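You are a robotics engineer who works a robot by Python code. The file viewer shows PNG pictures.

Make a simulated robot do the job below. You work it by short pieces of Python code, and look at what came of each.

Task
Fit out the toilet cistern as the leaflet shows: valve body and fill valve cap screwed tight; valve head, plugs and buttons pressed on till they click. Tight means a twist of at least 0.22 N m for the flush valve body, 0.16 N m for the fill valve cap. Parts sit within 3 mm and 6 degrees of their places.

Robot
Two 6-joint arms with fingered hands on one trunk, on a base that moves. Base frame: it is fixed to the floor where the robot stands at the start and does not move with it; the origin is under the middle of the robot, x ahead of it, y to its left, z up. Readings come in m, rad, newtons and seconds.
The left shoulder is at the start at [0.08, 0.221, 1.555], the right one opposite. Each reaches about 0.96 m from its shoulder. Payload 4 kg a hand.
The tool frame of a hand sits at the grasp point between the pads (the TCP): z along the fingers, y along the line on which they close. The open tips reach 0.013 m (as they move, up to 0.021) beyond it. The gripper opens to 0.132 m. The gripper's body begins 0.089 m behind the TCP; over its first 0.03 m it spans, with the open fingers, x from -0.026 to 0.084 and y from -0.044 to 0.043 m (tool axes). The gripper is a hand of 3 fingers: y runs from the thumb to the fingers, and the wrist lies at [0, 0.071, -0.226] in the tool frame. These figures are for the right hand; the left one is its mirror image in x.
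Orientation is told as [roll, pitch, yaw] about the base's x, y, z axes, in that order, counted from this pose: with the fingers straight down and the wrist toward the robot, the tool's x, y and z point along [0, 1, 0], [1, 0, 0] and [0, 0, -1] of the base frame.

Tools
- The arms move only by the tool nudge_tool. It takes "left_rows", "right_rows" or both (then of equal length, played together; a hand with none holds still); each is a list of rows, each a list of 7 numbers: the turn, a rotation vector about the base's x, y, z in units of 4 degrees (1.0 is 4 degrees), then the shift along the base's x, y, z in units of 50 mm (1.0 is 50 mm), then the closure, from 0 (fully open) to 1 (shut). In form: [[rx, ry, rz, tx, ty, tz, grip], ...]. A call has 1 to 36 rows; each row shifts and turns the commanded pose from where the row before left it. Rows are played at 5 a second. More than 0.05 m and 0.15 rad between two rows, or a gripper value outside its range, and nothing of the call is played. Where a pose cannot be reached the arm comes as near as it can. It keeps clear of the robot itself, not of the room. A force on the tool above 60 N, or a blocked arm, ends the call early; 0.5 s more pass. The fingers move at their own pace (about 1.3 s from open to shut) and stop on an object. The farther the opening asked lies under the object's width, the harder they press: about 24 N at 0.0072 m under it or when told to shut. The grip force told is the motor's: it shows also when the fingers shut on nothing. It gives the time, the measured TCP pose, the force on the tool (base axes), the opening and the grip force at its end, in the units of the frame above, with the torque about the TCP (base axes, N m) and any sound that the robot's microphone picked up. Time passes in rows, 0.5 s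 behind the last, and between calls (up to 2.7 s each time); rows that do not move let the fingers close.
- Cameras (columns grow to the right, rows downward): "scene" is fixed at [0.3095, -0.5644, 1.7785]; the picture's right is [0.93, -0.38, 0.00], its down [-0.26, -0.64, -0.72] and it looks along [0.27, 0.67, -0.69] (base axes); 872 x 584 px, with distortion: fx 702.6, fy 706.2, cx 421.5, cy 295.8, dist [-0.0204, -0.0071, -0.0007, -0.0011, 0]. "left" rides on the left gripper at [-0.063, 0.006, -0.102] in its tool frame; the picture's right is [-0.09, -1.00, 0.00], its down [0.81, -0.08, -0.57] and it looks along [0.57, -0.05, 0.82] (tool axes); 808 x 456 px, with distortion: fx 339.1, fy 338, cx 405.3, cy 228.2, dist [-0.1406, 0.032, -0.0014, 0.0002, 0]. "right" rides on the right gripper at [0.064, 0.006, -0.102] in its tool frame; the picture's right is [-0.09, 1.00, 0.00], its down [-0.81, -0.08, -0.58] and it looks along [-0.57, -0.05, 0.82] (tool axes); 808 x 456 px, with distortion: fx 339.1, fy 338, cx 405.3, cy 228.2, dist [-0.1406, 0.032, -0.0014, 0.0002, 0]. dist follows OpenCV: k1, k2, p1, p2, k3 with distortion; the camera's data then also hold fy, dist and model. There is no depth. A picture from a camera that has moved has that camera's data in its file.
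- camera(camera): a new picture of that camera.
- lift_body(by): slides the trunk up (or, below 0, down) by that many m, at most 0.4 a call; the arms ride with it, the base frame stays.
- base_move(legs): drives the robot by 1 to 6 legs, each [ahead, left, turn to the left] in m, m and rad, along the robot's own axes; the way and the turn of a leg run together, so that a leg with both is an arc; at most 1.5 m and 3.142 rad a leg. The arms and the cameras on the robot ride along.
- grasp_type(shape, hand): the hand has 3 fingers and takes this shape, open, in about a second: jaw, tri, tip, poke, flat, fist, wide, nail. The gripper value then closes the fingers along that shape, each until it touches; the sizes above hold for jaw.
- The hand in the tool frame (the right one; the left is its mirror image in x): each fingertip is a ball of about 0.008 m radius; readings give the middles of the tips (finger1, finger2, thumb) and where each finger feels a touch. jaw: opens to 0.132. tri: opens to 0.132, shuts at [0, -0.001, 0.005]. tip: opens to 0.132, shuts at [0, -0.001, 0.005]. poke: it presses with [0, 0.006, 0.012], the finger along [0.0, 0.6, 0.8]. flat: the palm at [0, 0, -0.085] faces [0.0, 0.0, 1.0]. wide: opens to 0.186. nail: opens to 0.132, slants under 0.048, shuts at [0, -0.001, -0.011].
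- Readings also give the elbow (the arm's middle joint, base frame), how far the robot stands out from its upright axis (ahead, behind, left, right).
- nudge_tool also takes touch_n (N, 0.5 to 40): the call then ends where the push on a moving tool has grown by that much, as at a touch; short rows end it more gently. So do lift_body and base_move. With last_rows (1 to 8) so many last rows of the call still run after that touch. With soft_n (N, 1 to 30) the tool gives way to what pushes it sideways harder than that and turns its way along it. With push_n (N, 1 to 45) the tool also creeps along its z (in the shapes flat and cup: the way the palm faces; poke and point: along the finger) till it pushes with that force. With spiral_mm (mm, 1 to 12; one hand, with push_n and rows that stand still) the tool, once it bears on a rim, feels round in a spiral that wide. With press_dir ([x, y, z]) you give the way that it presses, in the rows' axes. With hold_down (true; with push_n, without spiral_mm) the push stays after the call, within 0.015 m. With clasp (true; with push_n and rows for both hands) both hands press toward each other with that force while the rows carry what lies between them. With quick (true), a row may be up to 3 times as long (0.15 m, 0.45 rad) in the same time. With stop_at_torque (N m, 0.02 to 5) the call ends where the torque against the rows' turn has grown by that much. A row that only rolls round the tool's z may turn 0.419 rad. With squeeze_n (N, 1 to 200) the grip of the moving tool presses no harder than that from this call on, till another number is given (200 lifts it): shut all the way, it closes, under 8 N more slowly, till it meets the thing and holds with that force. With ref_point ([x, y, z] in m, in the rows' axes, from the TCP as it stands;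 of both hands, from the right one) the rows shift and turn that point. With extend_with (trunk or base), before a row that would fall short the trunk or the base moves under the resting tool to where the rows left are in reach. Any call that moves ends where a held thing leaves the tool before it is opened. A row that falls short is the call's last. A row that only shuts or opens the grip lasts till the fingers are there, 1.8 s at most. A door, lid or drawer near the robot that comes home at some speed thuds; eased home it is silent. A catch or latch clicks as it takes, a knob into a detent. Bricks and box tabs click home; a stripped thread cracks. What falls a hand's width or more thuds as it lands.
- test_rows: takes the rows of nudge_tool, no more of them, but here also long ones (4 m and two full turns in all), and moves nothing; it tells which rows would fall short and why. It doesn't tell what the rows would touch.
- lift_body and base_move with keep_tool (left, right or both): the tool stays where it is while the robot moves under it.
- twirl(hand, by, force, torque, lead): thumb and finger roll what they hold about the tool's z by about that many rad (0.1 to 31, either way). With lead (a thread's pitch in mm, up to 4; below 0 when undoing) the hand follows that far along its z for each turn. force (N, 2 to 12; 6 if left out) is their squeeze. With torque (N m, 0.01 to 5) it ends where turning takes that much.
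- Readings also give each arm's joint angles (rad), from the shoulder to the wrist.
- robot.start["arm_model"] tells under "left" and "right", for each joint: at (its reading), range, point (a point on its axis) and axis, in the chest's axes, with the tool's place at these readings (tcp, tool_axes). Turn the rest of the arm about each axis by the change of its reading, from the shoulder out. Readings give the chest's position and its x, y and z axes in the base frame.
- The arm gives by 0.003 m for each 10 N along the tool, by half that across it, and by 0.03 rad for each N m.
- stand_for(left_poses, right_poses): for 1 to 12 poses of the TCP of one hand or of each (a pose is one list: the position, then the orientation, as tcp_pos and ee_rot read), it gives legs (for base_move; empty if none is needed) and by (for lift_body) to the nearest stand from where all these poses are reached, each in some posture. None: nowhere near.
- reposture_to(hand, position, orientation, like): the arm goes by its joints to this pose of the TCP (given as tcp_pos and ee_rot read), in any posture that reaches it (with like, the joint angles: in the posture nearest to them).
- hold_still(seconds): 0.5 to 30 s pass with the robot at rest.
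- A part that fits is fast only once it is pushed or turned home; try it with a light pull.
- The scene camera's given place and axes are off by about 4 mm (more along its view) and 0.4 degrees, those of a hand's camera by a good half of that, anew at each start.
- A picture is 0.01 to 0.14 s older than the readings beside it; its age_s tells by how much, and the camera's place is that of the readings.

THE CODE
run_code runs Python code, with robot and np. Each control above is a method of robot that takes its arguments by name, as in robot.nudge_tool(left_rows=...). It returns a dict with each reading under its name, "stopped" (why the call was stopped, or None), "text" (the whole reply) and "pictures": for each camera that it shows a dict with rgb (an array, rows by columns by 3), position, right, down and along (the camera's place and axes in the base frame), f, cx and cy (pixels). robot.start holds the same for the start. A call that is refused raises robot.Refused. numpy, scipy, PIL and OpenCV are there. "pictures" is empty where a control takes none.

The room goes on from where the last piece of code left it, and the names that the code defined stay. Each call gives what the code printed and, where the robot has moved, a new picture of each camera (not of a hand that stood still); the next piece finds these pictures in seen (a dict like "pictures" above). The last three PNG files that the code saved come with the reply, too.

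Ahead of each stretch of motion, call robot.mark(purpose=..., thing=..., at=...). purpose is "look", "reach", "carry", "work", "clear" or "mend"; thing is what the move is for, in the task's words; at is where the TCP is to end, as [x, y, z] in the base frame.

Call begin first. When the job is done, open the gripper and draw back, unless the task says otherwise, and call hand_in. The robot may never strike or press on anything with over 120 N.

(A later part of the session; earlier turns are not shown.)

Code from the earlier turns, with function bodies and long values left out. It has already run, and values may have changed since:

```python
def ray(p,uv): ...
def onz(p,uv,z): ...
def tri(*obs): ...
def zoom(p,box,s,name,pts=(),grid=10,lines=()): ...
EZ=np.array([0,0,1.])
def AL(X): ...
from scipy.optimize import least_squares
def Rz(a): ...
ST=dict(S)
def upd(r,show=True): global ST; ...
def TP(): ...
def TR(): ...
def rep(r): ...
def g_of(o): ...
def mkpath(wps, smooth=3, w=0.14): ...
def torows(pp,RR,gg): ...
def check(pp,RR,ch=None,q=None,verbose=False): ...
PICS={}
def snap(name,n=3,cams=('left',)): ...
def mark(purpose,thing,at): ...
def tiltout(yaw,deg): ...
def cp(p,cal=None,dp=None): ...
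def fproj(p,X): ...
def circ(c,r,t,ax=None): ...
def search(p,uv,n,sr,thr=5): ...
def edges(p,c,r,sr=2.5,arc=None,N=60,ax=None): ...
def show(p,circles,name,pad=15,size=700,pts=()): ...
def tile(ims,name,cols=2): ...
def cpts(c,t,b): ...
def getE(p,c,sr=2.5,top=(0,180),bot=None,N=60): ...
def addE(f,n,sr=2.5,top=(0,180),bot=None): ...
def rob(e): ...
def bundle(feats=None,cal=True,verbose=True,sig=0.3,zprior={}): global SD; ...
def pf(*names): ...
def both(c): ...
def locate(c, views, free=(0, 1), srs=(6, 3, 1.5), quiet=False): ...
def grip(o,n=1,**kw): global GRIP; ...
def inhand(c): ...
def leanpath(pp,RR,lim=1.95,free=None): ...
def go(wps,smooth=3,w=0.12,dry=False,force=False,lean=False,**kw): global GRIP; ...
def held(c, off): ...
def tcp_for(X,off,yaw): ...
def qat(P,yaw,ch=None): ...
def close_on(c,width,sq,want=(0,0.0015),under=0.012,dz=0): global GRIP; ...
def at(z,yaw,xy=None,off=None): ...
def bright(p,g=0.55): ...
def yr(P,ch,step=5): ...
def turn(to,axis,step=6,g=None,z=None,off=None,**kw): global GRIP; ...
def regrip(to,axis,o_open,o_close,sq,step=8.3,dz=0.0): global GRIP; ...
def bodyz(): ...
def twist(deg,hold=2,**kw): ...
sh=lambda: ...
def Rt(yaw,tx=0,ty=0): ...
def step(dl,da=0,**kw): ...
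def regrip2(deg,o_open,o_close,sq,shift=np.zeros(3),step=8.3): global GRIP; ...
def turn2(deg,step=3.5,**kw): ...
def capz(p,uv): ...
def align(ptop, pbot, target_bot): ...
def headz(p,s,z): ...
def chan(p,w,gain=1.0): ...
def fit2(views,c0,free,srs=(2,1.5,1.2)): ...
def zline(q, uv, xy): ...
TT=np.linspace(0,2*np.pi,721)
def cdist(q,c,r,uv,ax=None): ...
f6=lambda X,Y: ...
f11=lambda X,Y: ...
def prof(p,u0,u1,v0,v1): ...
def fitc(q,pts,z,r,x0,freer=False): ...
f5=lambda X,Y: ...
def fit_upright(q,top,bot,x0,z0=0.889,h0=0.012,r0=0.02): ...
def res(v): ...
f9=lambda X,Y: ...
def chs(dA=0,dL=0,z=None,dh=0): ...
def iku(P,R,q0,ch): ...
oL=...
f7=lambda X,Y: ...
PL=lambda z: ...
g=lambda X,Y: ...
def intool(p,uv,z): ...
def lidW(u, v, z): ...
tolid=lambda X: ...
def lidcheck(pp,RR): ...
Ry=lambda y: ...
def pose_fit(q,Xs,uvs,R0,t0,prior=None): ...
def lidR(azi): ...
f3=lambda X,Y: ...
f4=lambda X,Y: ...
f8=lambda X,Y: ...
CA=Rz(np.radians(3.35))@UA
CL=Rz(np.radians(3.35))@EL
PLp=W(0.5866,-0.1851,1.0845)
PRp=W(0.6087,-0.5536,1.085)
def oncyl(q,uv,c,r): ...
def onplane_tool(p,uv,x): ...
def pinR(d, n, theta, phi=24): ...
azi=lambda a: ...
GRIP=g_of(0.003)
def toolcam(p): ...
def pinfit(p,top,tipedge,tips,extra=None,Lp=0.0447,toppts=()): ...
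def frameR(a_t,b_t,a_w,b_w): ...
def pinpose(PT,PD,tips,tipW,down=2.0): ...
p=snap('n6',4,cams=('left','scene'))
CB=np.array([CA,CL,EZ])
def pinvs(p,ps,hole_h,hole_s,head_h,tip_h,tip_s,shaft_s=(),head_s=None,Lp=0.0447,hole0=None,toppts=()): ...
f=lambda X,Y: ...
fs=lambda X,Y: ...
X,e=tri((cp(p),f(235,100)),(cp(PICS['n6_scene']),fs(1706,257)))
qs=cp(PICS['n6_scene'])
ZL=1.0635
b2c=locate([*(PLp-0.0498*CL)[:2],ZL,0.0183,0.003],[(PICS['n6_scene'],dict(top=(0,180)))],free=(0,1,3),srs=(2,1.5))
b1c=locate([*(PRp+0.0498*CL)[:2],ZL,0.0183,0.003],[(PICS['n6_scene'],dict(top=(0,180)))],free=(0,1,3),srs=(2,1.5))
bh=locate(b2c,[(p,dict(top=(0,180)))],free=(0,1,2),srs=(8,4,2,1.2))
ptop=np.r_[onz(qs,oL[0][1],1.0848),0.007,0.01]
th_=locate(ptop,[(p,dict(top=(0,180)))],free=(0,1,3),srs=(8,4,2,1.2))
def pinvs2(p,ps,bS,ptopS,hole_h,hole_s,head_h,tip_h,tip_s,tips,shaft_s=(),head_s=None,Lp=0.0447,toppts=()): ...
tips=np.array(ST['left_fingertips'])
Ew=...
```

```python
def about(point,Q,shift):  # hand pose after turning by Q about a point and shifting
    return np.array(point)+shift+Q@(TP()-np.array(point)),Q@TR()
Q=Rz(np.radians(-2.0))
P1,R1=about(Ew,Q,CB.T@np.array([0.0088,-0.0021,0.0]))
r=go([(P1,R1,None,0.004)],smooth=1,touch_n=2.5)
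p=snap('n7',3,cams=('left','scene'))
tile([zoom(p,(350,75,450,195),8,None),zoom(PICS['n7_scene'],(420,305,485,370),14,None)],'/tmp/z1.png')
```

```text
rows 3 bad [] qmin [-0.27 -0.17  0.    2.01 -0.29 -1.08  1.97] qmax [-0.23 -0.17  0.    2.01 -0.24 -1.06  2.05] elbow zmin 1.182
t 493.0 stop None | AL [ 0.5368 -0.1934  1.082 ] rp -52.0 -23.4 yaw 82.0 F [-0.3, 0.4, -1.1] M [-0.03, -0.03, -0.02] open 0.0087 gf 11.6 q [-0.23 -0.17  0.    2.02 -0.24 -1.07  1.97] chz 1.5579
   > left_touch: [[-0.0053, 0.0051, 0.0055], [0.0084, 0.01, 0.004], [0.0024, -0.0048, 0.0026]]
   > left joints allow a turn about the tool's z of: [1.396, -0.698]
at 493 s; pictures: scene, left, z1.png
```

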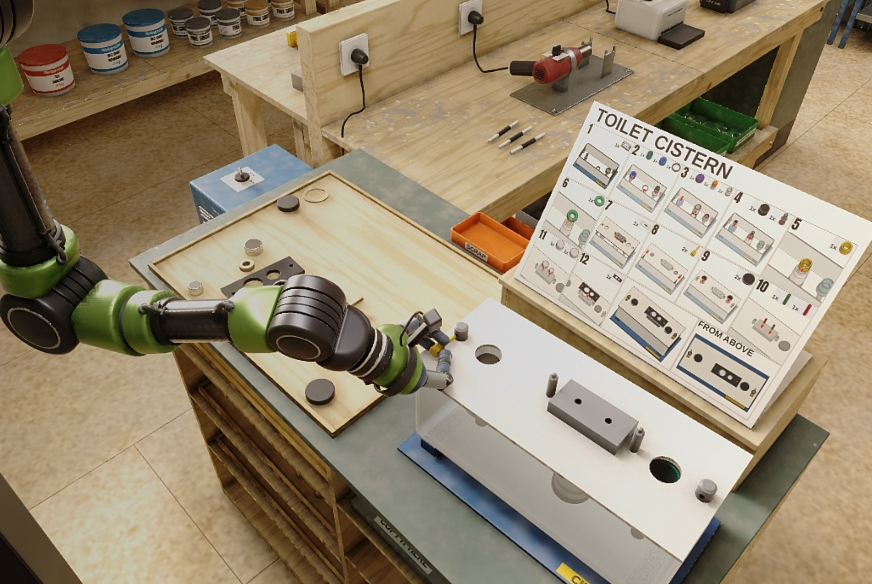

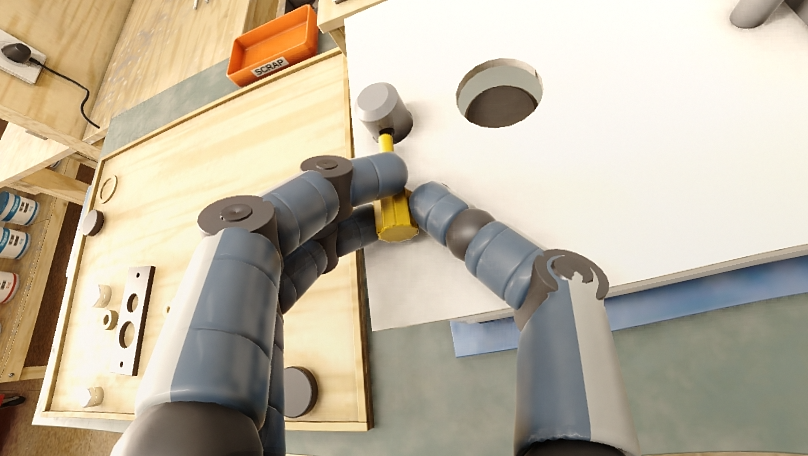

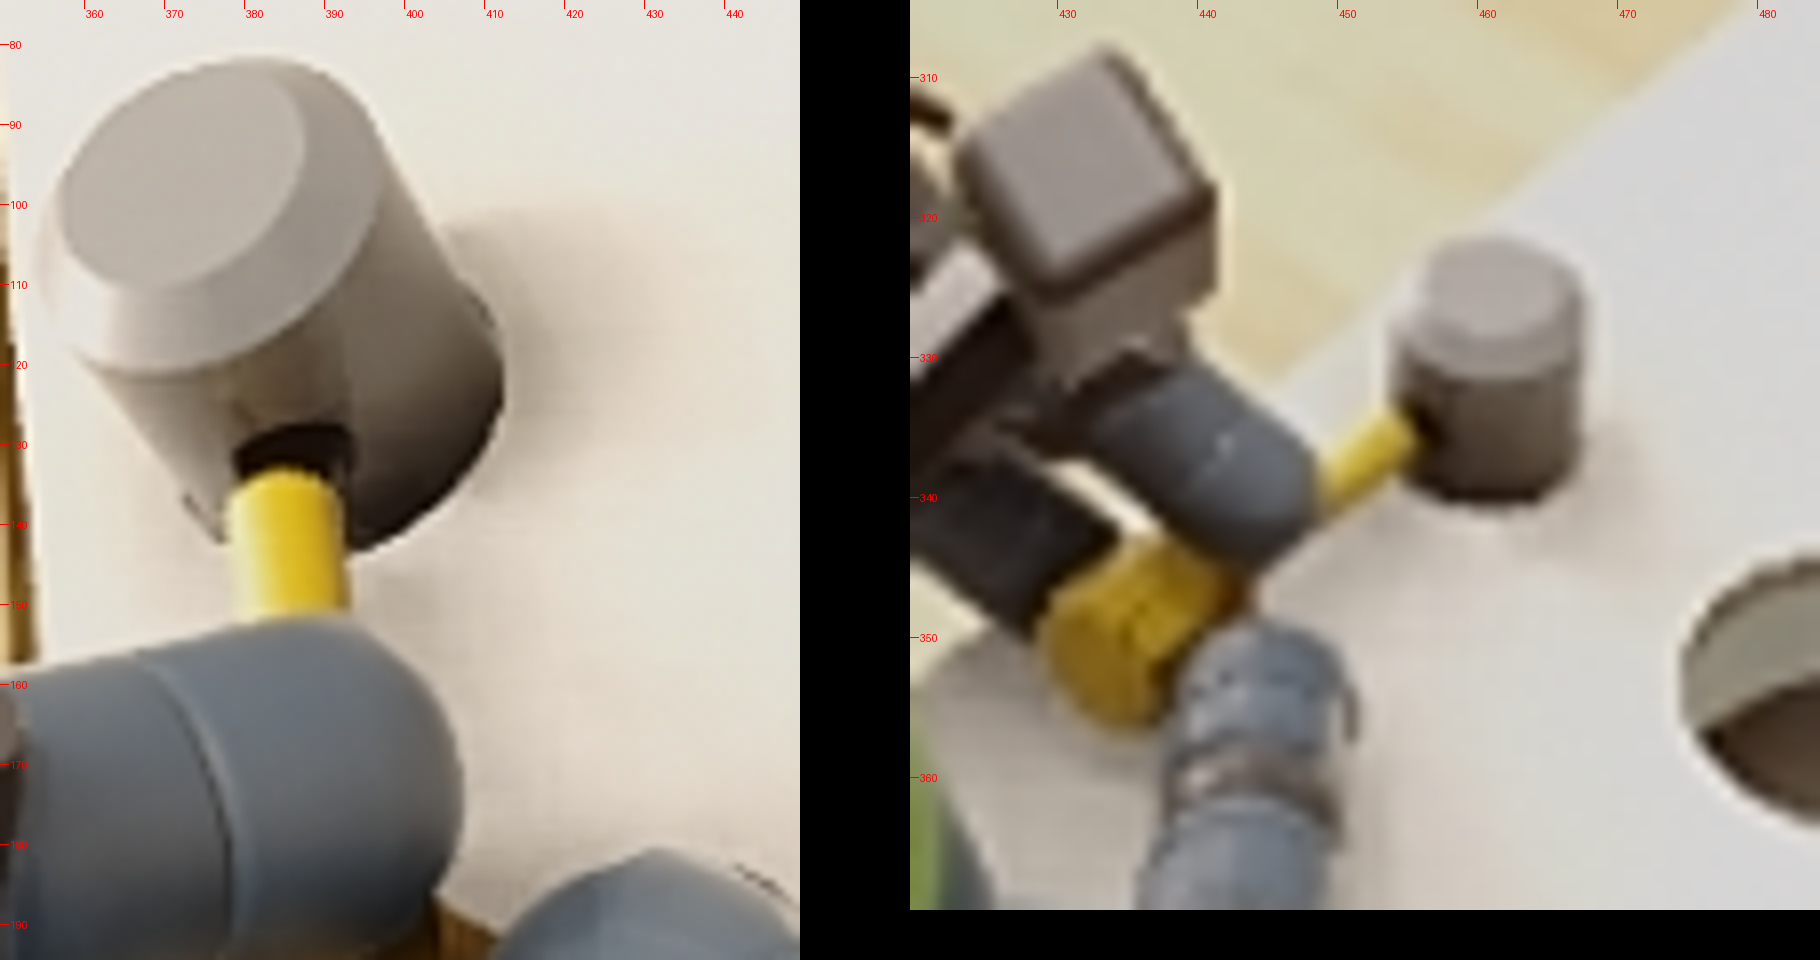

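```python
f=lambda X,Y:(350+X/8-.5,75+Y/8-.5); fs=lambda X,Y:(420+(X-910)/14-.5,305+Y/14-.5)
dE,dv,Ew=pinvs2(p,PICS['n7_scene'],b2c,ptop,f(294,461),(456.1,334.8),(397.3,232.6),f(283,467),fs(1411,425),tips,shaft_s=[fs(1340,482)],toppts=[(376.7,236.5),(418.3,231.1),(399.5,224.9),(395.5,241.5)])
```

```text
off [-0.7 -0.7  1. ] hole hand [ 0.5767 -0.1857  1.0719] scene [ 0.5767 -0.1859  1.0725]
hand  tip - hole (A,L,z) mm [-4.1 -0.3  3. ] +- [0.4 0.5 0.8] slant L,z deg [ 0.8 -4. ] +- [0.4 0.9] Lp 44.3 res [ 0.   1.  -0.  -0.4 -0.7 -0.  -0.  -0.  -0.5 -0.3 -1.4 -0.1  1.  -0.3 -0.7]
scene tip - hole (A,L,z) mm [-3.8 -0.3  2.6] +- [0.4 0.5 0.7] slant L,z deg [ 0.8 -4.1] +- [0.4 0.9] Lp 44.5 res [ 0.1  0.9  0.4 -0.4 -0.4 -0.5 -0.2 -0.9 -0.3 -0.3 -1.4 -0.1  1.3 -0.4 -0.7]
ball z over lid [np.float64(27.7), np.float64(11.9), np.float64(11.8)]
at 493 s; pictures: none, as the robot has not moved
```

```python
P=TP()
mark('carry','pin',P+0.022*CA)
P1=P+0.0015*CA-0.0019*EZ+0.0001*CL
r=go([(P1,None,None,0.0015),(P1+0.006*CA,None,None,0.0015),(P1+0.021*CA-0.0009*EZ,None,None,0.002)],smooth=1,touch_n=3)
p=snap('n8',3,cams=('left','scene'))
tile([zoom(p,(350,75,450,195),8,None),zoom(PICS['n8_scene'],(420,305,485,370),14,None)],'/tmp/z1.png')
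```

```text
rows 14 bad [] qmin [-0.23 -0.17  0.    1.97 -0.24 -1.06  1.91] qmax [-0.17 -0.14  0.    2.01 -0.19 -1.05  1.97] elbow zmin 1.182
t 494.4 stop stopped in row 5 (left hand): the force on the tool changed by as much as was asked; the commanded pose now lies on the row's line, as far along as the tool got | AL [ 0.538  -0.1927  1.08  ] rp -52.0 -23.0 yaw 82.2 F [1.3, 0.2, 2.0] M [-0.01, -0.03, 0.0] open 0.0081 gf 11.8 q [-0.23 -0.17  0.    2.01 -0.23 -1.06  1.97] chz 1.5579
   > left_touch: [[-0.005, 0.0053, 0.0062], [0.0095, 0.0097, 0.0033], [0.0029, -0.0054, 0.0049]]
   > left joints allow a turn about the tool's z of: [1.396, -0.698]
   > stopped in row 5 (left hand): the force on the tool changed by as much as was asked; the commanded pose now lies on the row's line, as far along as the tool got
at 494 s; pictures: scene, z1.png
```

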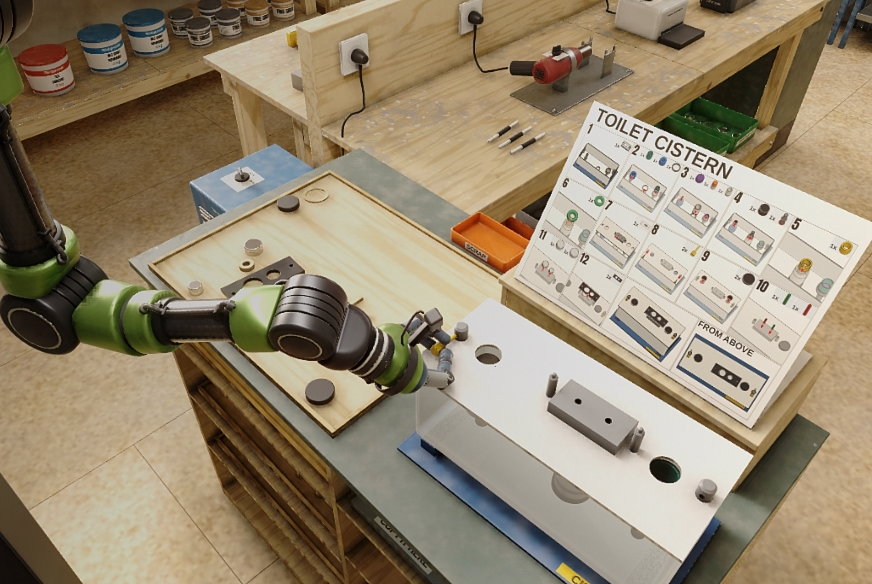

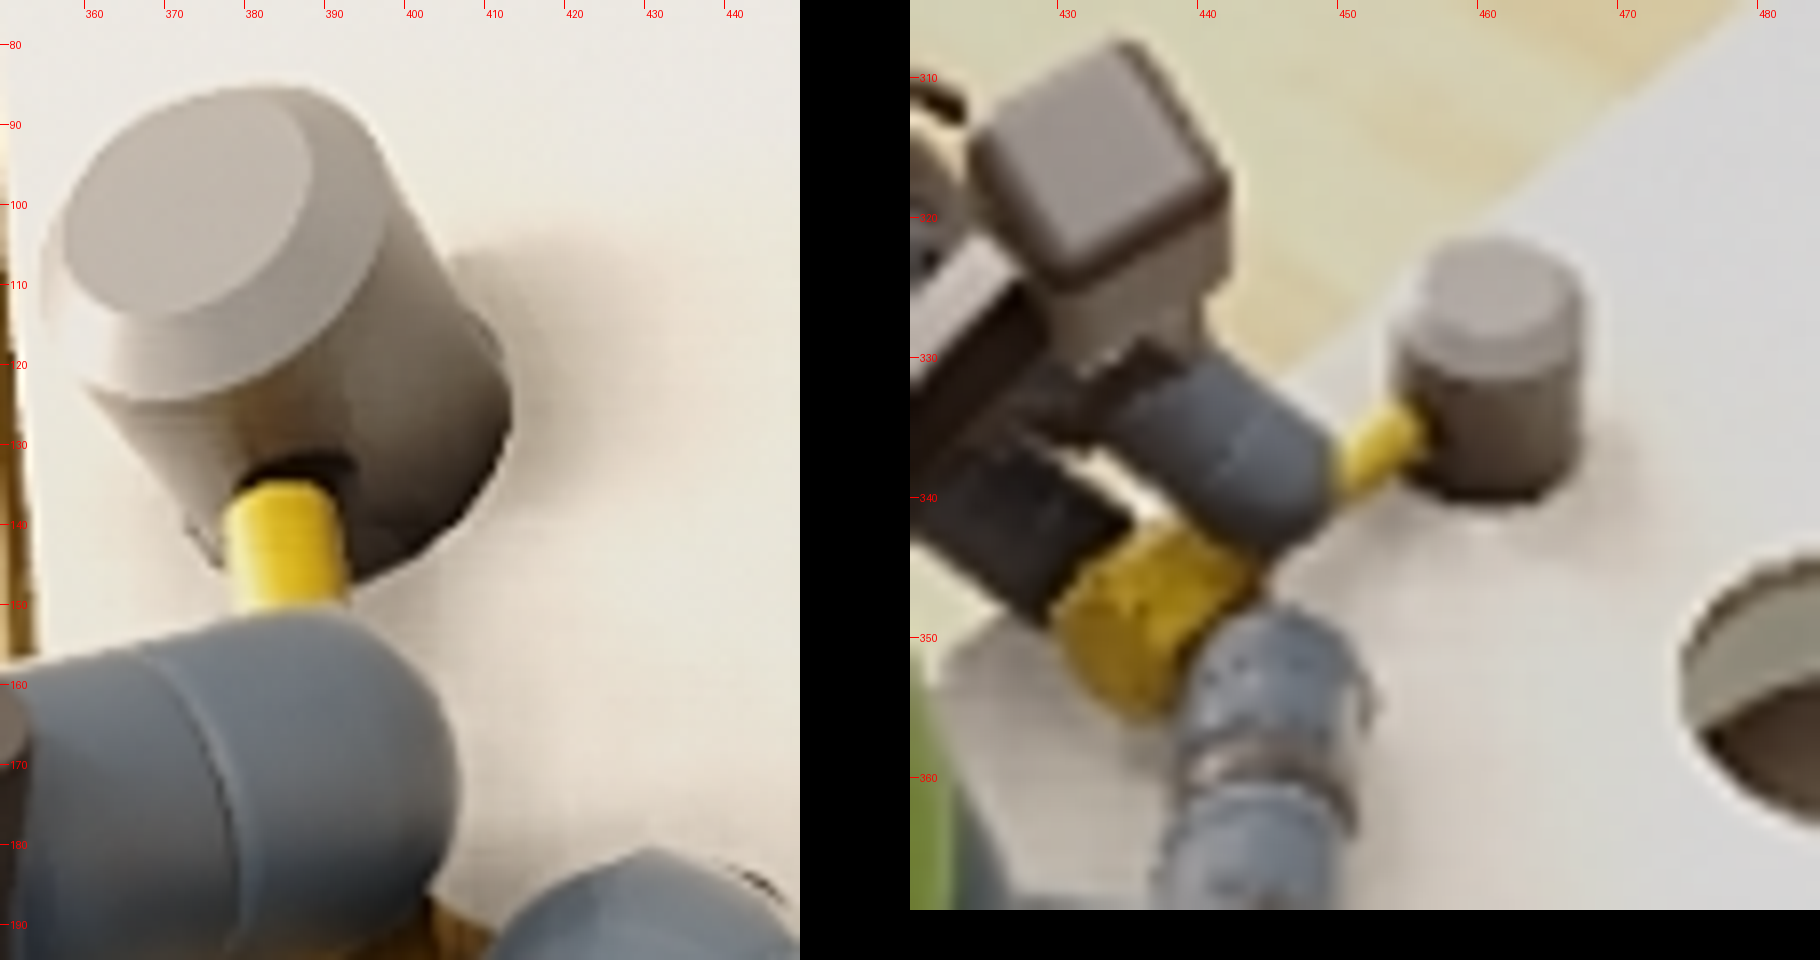

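```python
P=TP()
P1=P-0.0011*CL+0.0008*EZ
r=go([(P1,None,None,0.001),(P1+0.006*CA,None,None,0.0015),(P1+0.0195*CA-0.0005*EZ,None,None,0.002)],smooth=1,touch_n=4.5)
p=snap('n9',3,cams=('left','scene'))
tile([zoom(p,(340,85,460,255),6,None),zoom(PICS['n9_scene'],(420,305,485,370),14,None)],'/tmp/z1.png')
```

```text
rows 13 bad [] qmin [-0.23 -0.17  0.    1.97 -0.23 -1.06  1.92] qmax [-0.18 -0.14  0.    2.   -0.19 -1.05  1.97] elbow zmin 1.182
t 497.6 stop stopped in row 13 (left hand): the force on the tool changed by as much as was asked; the commanded pose now lies on the row's line, as far along as the tool got | AL [ 0.5553 -0.1946  1.0807] rp -52.0 -23.0 yaw 82.2 F [1.5, -0.9, 3.0] M [-0.03, -0.15, 0.0] open 0.0081 gf 12.5 q [-0.19 -0.14  0.    1.99 -0.2  -1.05  1.92] chz 1.5579
   > left_touch: [[-0.0053, 0.005, 0.0062], [0.0095, 0.0104, 0.0052], [0.0037, -0.0073, 0.0071]]
   > left joints allow a turn about the tool's z of: [1.396, -0.698]
   > stopped in row 13 (left hand): the force on the tool changed by as much as was asked; the commanded pose now lies on the row's line, as far along as the tool got
at 498 s; pictures: scene, left, z1.png
```

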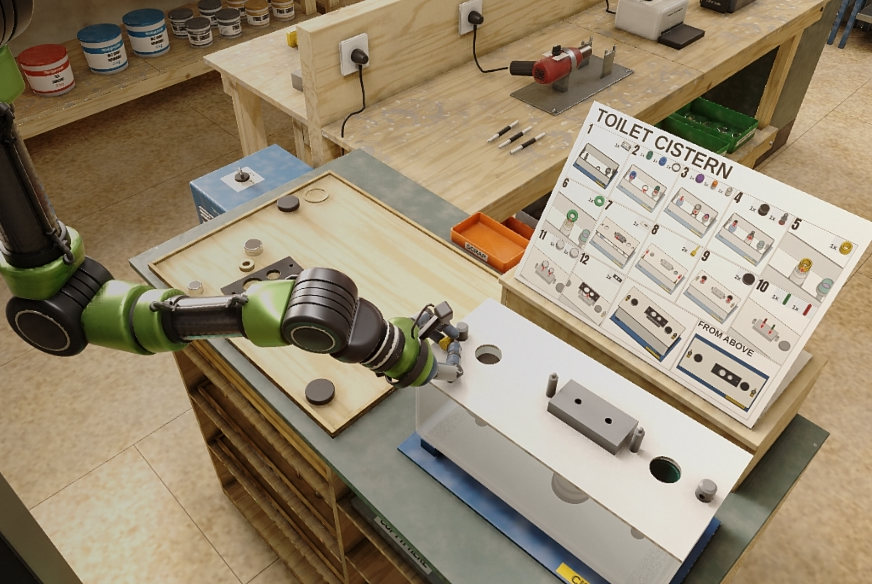

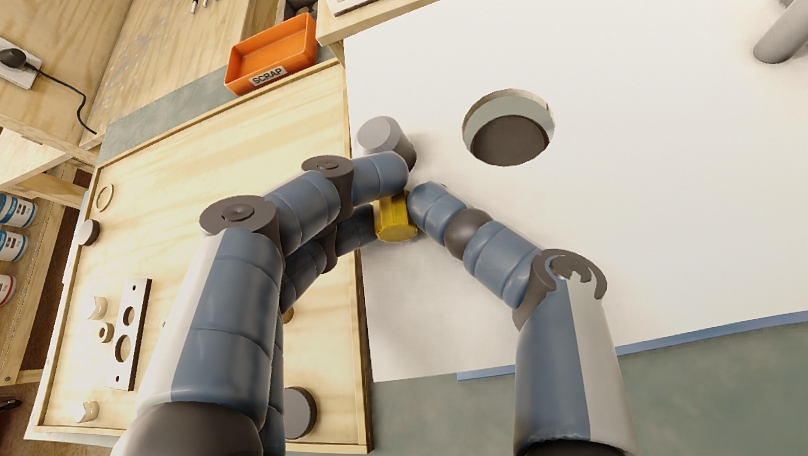

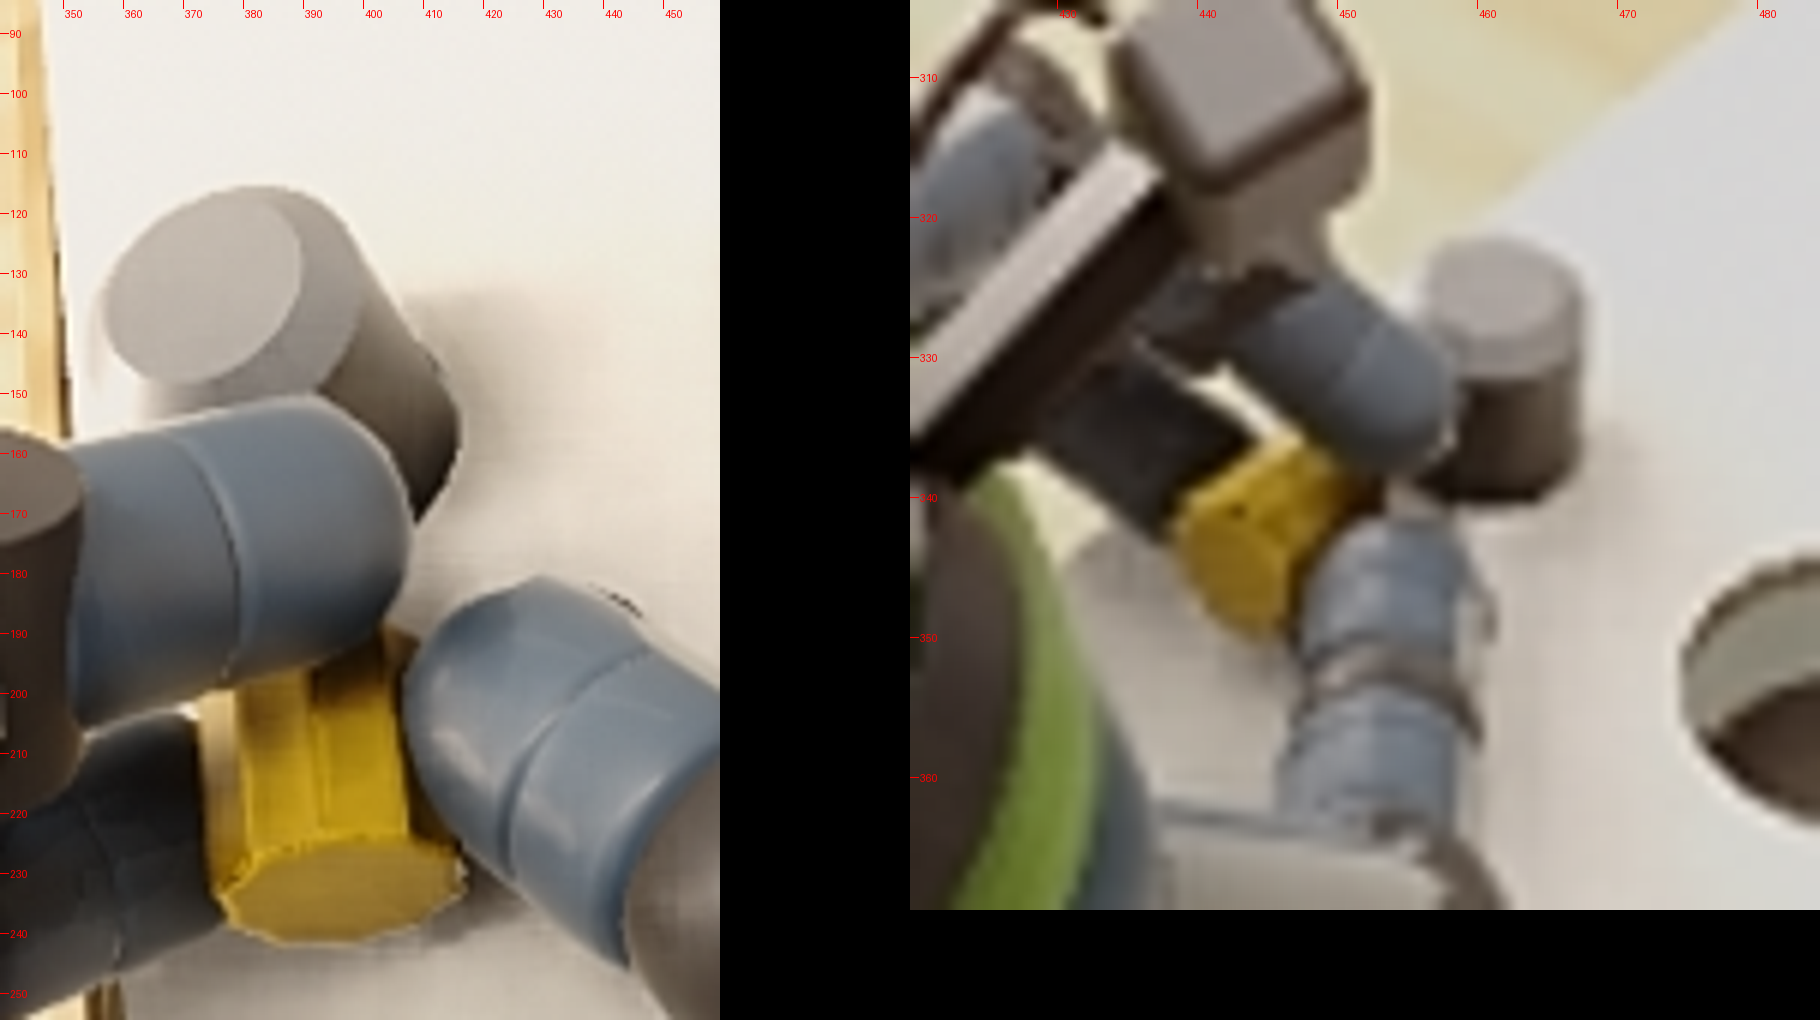

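```python
def pushpin(back=0.018,fwd=0.021,up=0.003,lat=0.00175):
    global GRIP
    P=TP(); mark('work','pin',P+(fwd-back)*CA)
    row=lambda d,g:[0,0,0,*map(float,np.array(d)/0.05),g]
    go_=g_of(0.0175)
    upd(robot.nudge_tool(left_rows=[row(0.0008*EZ,go_),row((up-0.0008)*EZ,go_),row(-back/2*CA,go_),row(-back/2*CA,go_),row(lat*CL,1.0),row([0,0,0],1.0)],squeeze_n=6)); GRIP=1.0
    print(ST['left_fingertips']); snap('pp0',1,cams=('left','scene'))
    n=int(fwd/0.002); upd(robot.nudge_tool(left_rows=[row(fwd/n*CA,1.0)]*n,touch_n=6))
pushpin()
p=snap('n10',3,cams=('left','scene'))
tile([zoom(PICS['pp0'],(340,70,460,240),5,None),zoom(p,(340,70,460,240),5,None),zoom(PICS['n10_scene'],(420,305,485,370),10,None)],'/tmp/z1.png',3)
```

```text
t 500.1 stop None | AL [ 0.5362 -0.1936  1.0826] rp -52.0 -23.2 yaw 82.0 F [0.3, 0.9, 0.2] M [-0.01, 0.01, 0.01] open 0.0 gf 5.4 q [-0.23 -0.17  0.    2.02 -0.24 -1.07  1.97] chz 1.5579
   > left joints allow a turn about the tool's z of: [1.396, -0.698]
[[-0.0114, 0.0056, 0.0059], [0.0126, 0.0058, 0.0057], [-0.0006, -0.0056, 0.0037]]
t 502.9 stop stopped in row 10 (left hand): the force on the tool changed by as much as was asked; the commanded pose now lies on the row's line, as far along as the tool got | AL [ 0.5519 -0.1916  1.0836] rp -51.7 -23.4 yaw 82.0 F [-2.2, -3.2, 2.2] M [0.0, 0.01, -0.03] open 0.0 gf 5.3 q [-0.18 -0.14  0.    2.   -0.19 -1.06  1.92] chz 1.5556
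   > left_touch: [-, -, [-0.0003, -0.0018, 0.0079]]
   > left joints allow a turn about the tool's z of: [1.396, -0.698]
   > stopped in row 10 (left hand): the force on the tool changed by as much as was asked; the commanded pose now lies on the row's line, as far along as the tool got
at 503 s; pictures: scene, left, z1.png
```

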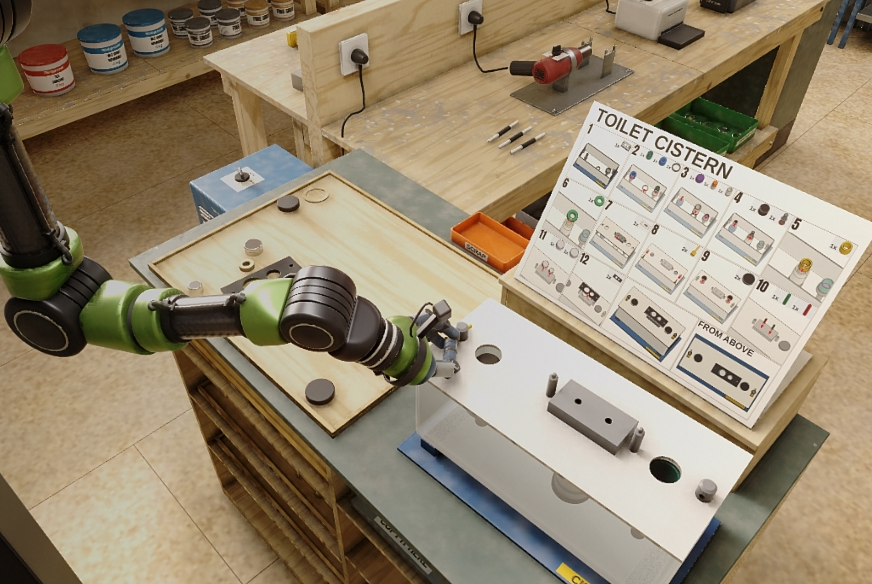

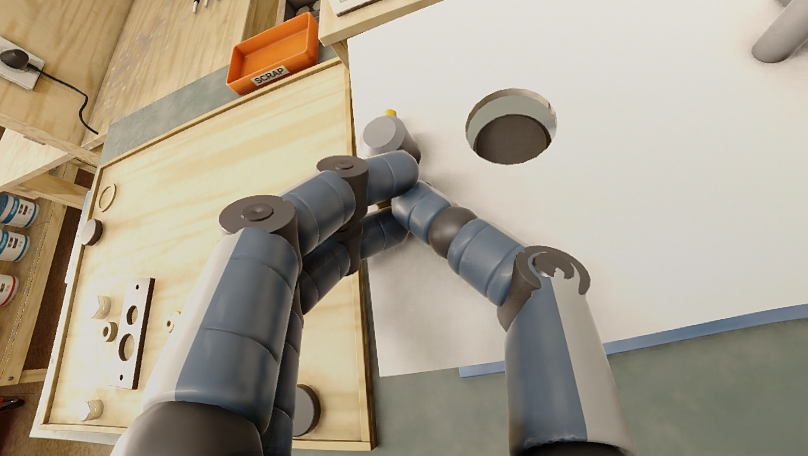

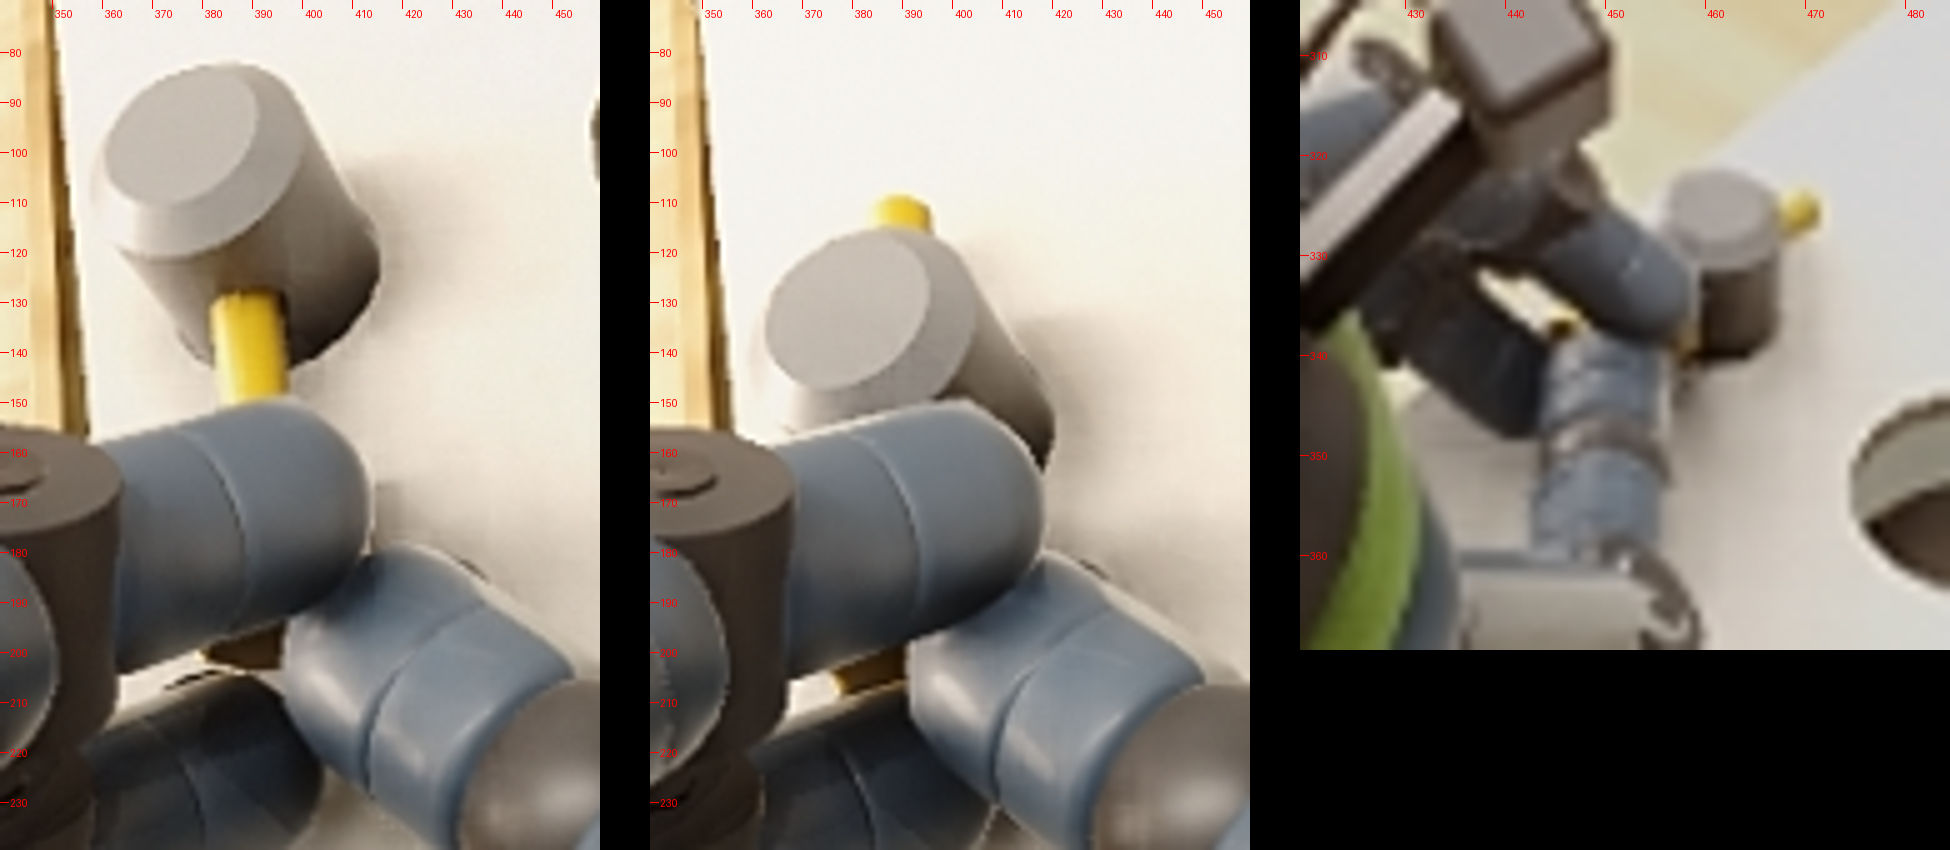

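```python
X=onz(qs,(420+(1818-1300)/10-.5,305+205/10-.5),1.0722+0.001); print('scene',CB@(X-ptop[:3])*1e3)
q=cp(p); t_=locate(ptop,[(p,dict(top=(0,180)))],free=(0,1,2),srs=(8,4,2,1.2))
X=onz(q,(340+(900-650)/5-.5,70+194/5-.5),t_[2]-0.0126+0.002); print('hand',CB@(X-t_[:3])*1e3)
```

```text
scene [ 18.9005  -3.7605 -11.6   ]
loc [ 0.5865 -0.1849  1.084 ] d 14.0 h 10.0 n 58 med 0.11
hand [ 18.6489  -2.6906 -10.6   ]
at 503 s; pictures: none, as the robot has not moved
```

```python
P=TP(); mark('clear','pin',P-0.035*CA+0.02*EZ)
go([(P-0.012*CA+0.002*EZ,None,1.0,0.008),(P-0.04*CA+0.02*EZ,None,g_of(0.028),0.014)],smooth=1)
p=snap('n11',3,cams=('left','scene'))
tile([zoom(p,(350,20,460,160),7,None),zoom(PICS['n11_scene'],(430,305,485,360),17,None)],'/tmp/z1.png')
```

```text
rows 4 bad [] qmin [-0.29 -0.18  0.    2.   -0.27 -1.15  1.91] qmax [-0.18 -0.14  0.    2.09 -0.19 -1.07  2.02] elbow zmin 1.179
t 504.3 stop None | AL [ 0.5148 -0.193   1.1031] rp -51.9 -23.2 yaw 82.0 F [1.1, -0.8, 0.5] M [-0.02, 0.01, -0.01] open 0.0275 gf 0.1 q [-0.3  -0.19  0.    2.1  -0.28 -1.14  2.02] chz 1.5559
   > left joints allow a turn about the tool's z of: [1.222, -0.698]
at 504 s; pictures: scene, left, z1.png
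```

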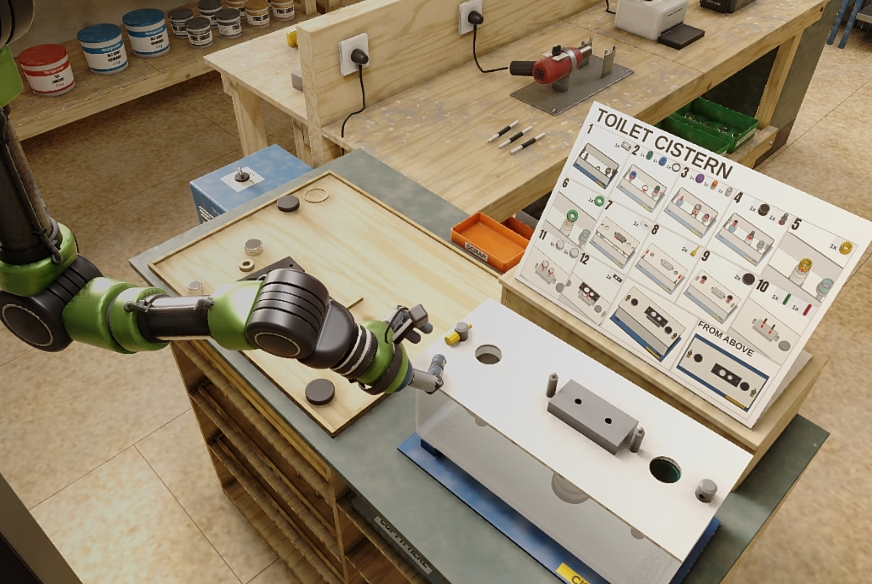

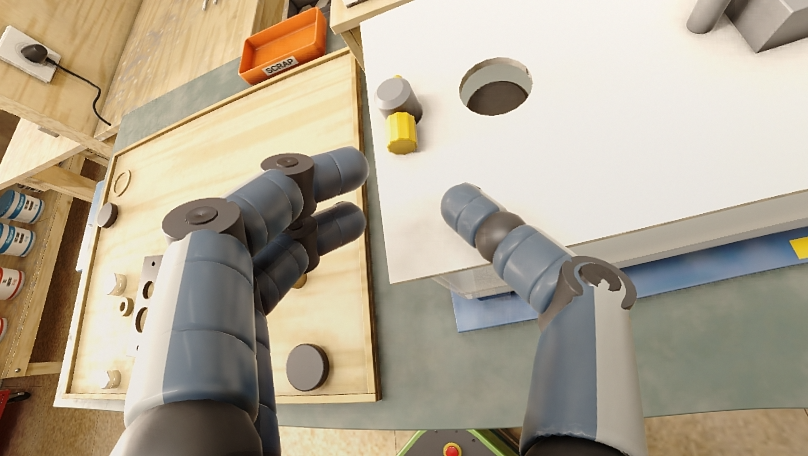

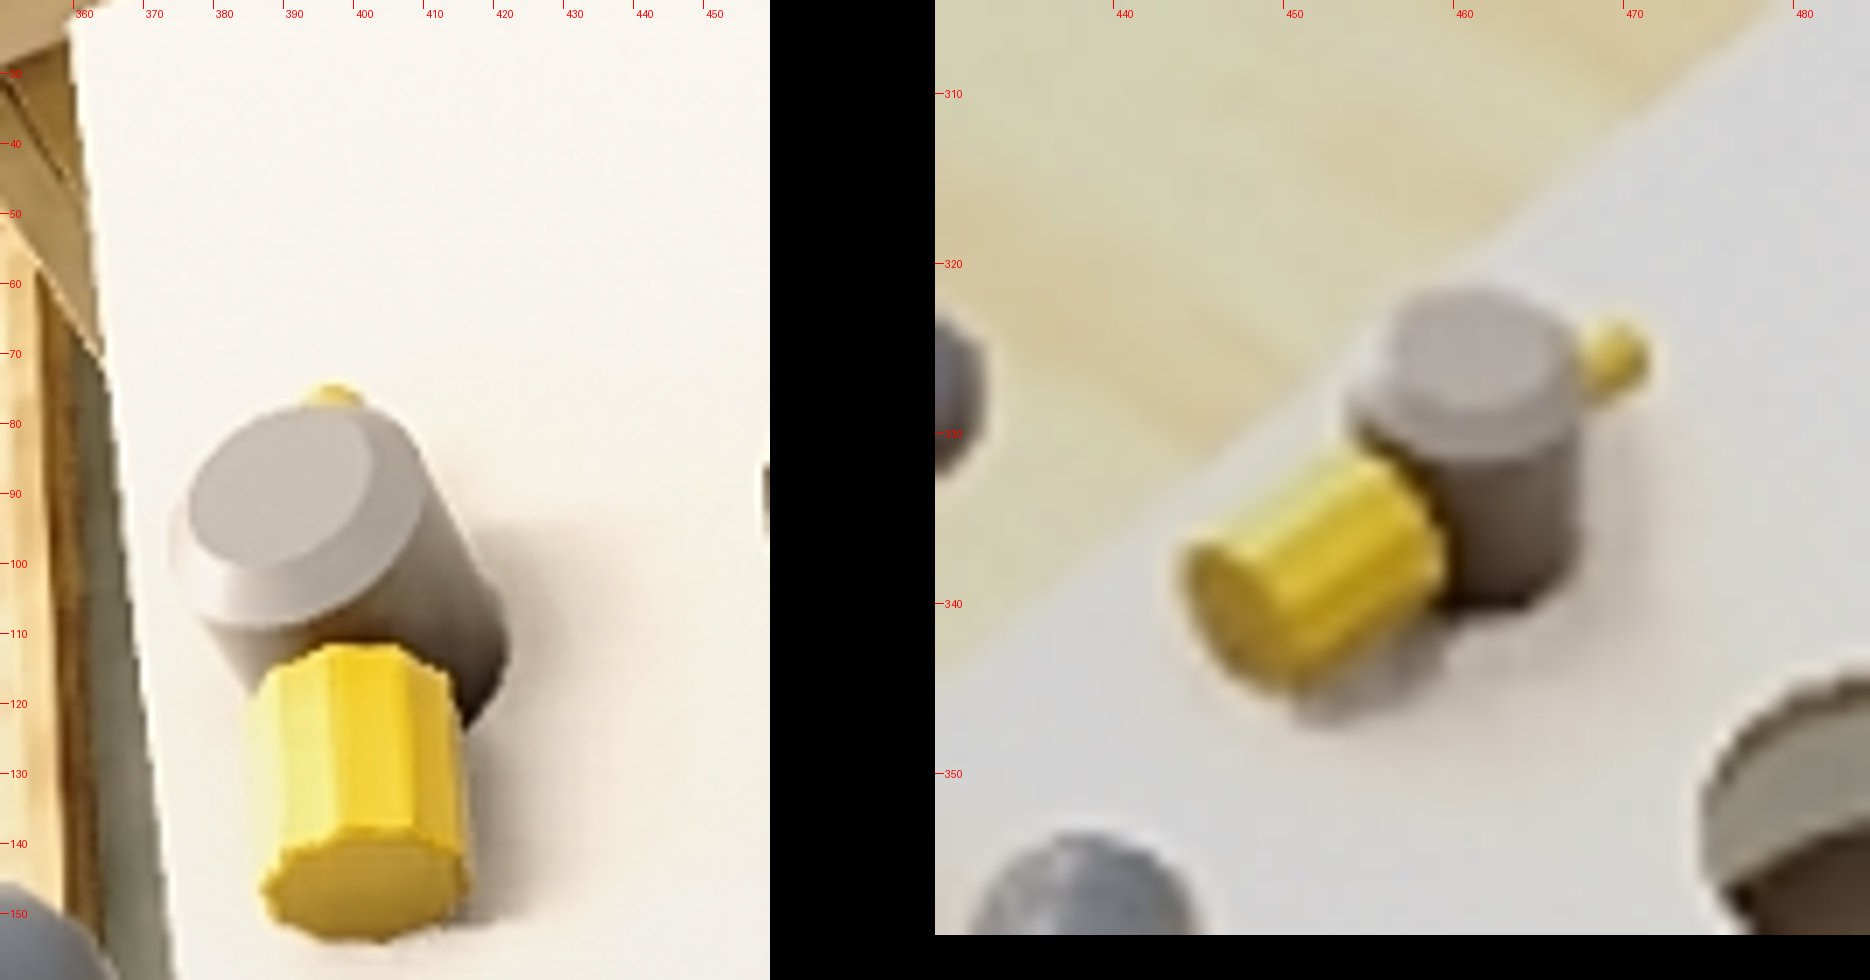

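```python
q=cp(p); t_=locate(ptop,[(p,dict(top=(0,180)))],free=(0,1,2),srs=(8,4,2,1.2)); f=lambda X,Y:(350+X/7-.5,20+Y/7-.5)
zh=t_[2]-0.0127
for nm,uv,dz in (('end face',f(366,884),0),('tip top',f(333,384),0.002),('shoulder top',f(362,643),0.0074)):
    X=onz(q,uv,zh+dz); print(nm,(CB@(X-t_[:3])*1e3).round(1))
fs=lambda X,Y:(430+(X-935)/17-.5,305+Y/17-.5)
for nm,uv,dz in (('end face',fs(1243,618),0),('tip',fs(1640,340),0.001)):
    X=onz(qs,uv,1.0722+dz); print(nm,(CB@(X-ptop[:3])*1e3).round(1))
```

```text
loc [ 0.5884 -0.1849  1.0839] d 14.0 h 10.0 n 60 med 0.07
end face [-26.3   1.5 -12.7]
tip top [ 18.7  -2.6 -10.7]
shoulder top [-11.7  -2.8  -5.3]
end face [-25.8   1.2 -12.6]
tip [ 19.3  -2.8 -11.6]
at 504 s; pictures: none, as the robot has not moved
```

```python
p=snap('n11',8); q=cp(p)
zoom(p,(372,66,428,160),13,'/tmp/z1.png',grid=5)
def edge_u(p,v,u0,u1):
    a=p['rgb'][v-1:v+2,u0:u1].astype(float).mean((0,2)); g=np.abs(np.diff(a)); i=g.argmax(); w=g[max(0,i-2):i+3]; return u0+max(0,i-2)+0.5+(w*np.arange(len(w))).sum()/w.sum()
E=[]
for v in (85,110,135,230,250,270):
    u0=int(360+(v-25)*0.108); E.append((edge_u(p,v,u0-3,u0+6),v))
X=np.array([onz(q,e,t_[2]-0.0213) for e in E]); Y=(X-t_[:3])@CB.T*1e3; print(np.round(E,1),Y.round(1),np.degrees(np.polyfit(Y[:,0],Y[:,1],1)[0]))
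```

```text
[[366.2  85. ]
 [368.6 110. ]
 [371.7 135. ]
 [382.7 230. ]
 [385.5 250. ]
 [387.7 270. ]] [[ 30.4  20.  -21.3]
 [ 10.9  20.2 -21.3]
 [ -7.1  20.  -21.3]
 [-64.3  20.  -21.3]
 [-74.7  19.8 -21.3]
 [-84.7  19.9 -21.3]] 0.11702043158503873
at 504 s; pictures: z1.png
```

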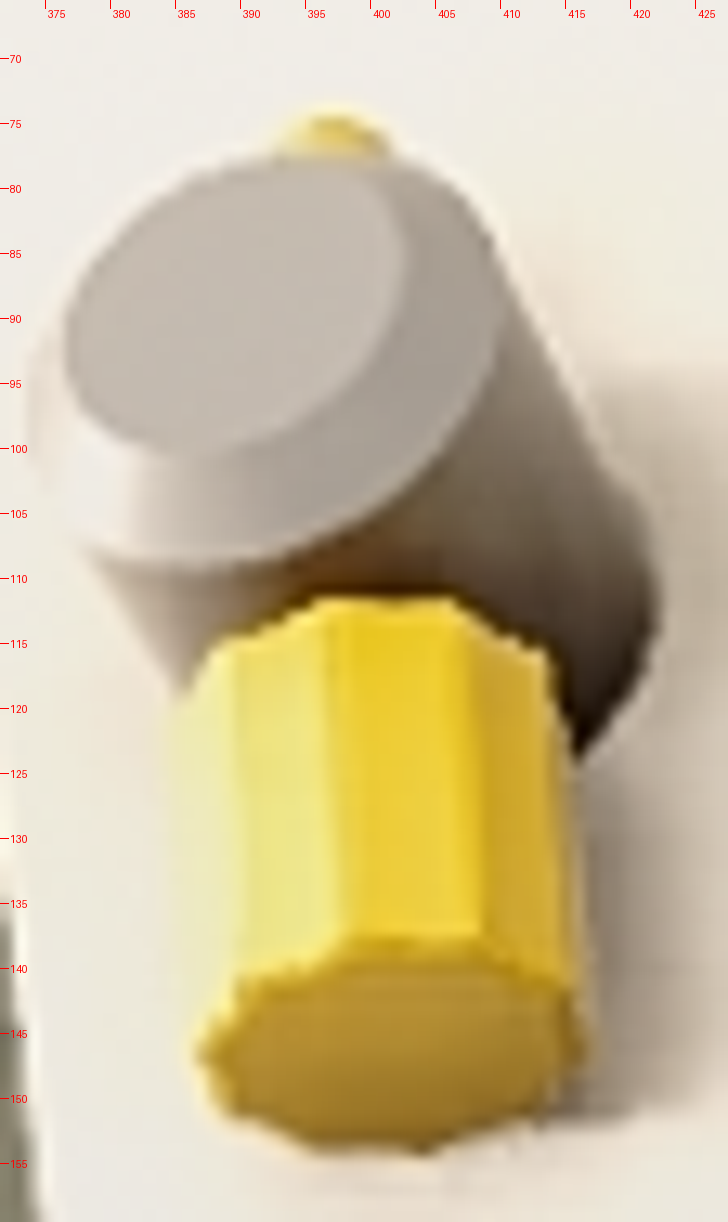

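```python
f=lambda X,Y:(372+X/13-.5,66+Y/13-.5)
for a,b in ((f(393,1048),f(333,150)),(f(343,940),f(322,610)),(f(483,930),f(465,610))):
    n=CB@np.cross(ray(q,a),ray(q,b)); print([round(np.degrees(-(n[0]+n[2]*np.radians(vz))/n[1]),1) for vz in (-2,0,2)])
for dz in (0,-0.001): print((CB@(onz(q,f(393,1048),zh+dz)-t_[:3])*1e3).round(1))
```

```text
[np.float64(-3.7), np.float64(-4.4), np.float64(-5.0)]
[np.float64(-3.6), np.float64(-4.3), np.float64(-5.0)]
[np.float64(-4.8), np.float64(-5.5), np.float64(-6.1)]
[-26.5   1.6 -12.7]
[-25.8   1.9 -13.7]
at 504 s; pictures: none, as the robot has not moved
```

```python
tips=np.array(ST['left_fingertips']); print(tips)
R=TR(); F2=t_[:3]+CB.T@np.array([-0.0255,0.020,-0.0127+0.004])
P1=F2-R@tips[1]
print([(CB@(P1+R@b-t_[:3])*1e3).round(1) for b in tips])
mark('mend','pin',P1-0.005*CL)
go([(P1-0.012*CA+0.003*EZ,None,None,0.014),(P1,None,None,0.005)],smooth=1,touch_n=2.5)
p=snap('n12',3); q=cp(p)
t_=locate(t_,[(p,dict(top=(0,180)))],free=(0,1,2),srs=(6,3,1.2))
print([(CB@(TP()+TR()@b-t_[:3])*1e3).round(1) for b in tips])
zoom(p,(340,85,470,235),7,'/tmp/z1.png')
```

```text
[[-0.0122  0.0205  0.0052]
 [ 0.0123  0.0218  0.0051]
 [-0.0005 -0.0226  0.0037]]
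[array([-12.3,   8.4,   8.5]), array([-25.5,  20. ,  -8.7]), array([-27.7, -25.6, -16.1])]
rows 6 bad [] qmin [-0.29 -0.19  0.    1.97 -0.27 -1.14  1.89] qmax [-0.16 -0.13  0.    2.09 -0.18 -1.05  2.01] elbow zmin 1.180
t 506.5 stop stopped in row 4 (left hand): the force on the tool changed by as much as was asked; the commanded pose now lies on the row's line, as far along as the tool got | AL [ 0.542  -0.1948  1.0855] rp -52.0 -23.2 yaw 82.1 F [0.1, 1.0, 3.0] M [0.01, -0.05, 0.01] open 0.0271 gf 0.0 q [-0.22 -0.16  0.    2.02 -0.22 -1.08  1.96] chz 1.5559
   > left_touch: [-, -, [0.0049, -0.0226, 0.0135]]
   > left joints allow a turn about the tool's z of: [1.396, -0.698]
   > stopped in row 4 (left hand): the force on the tool changed by as much as was asked; the commanded pose now lies on the row's line, as far along as the tool got
loc [ 0.5874 -0.1854  1.0837] d 14.0 h 10.0 n 57 med 0.13
[array([-31.3,   7. ,  15.8]), array([-44.4,  18.6,  -1.4]), array([-46.6, -27. ,  -8.8])]
at 507 s; pictures: scene, left, z1.png
```

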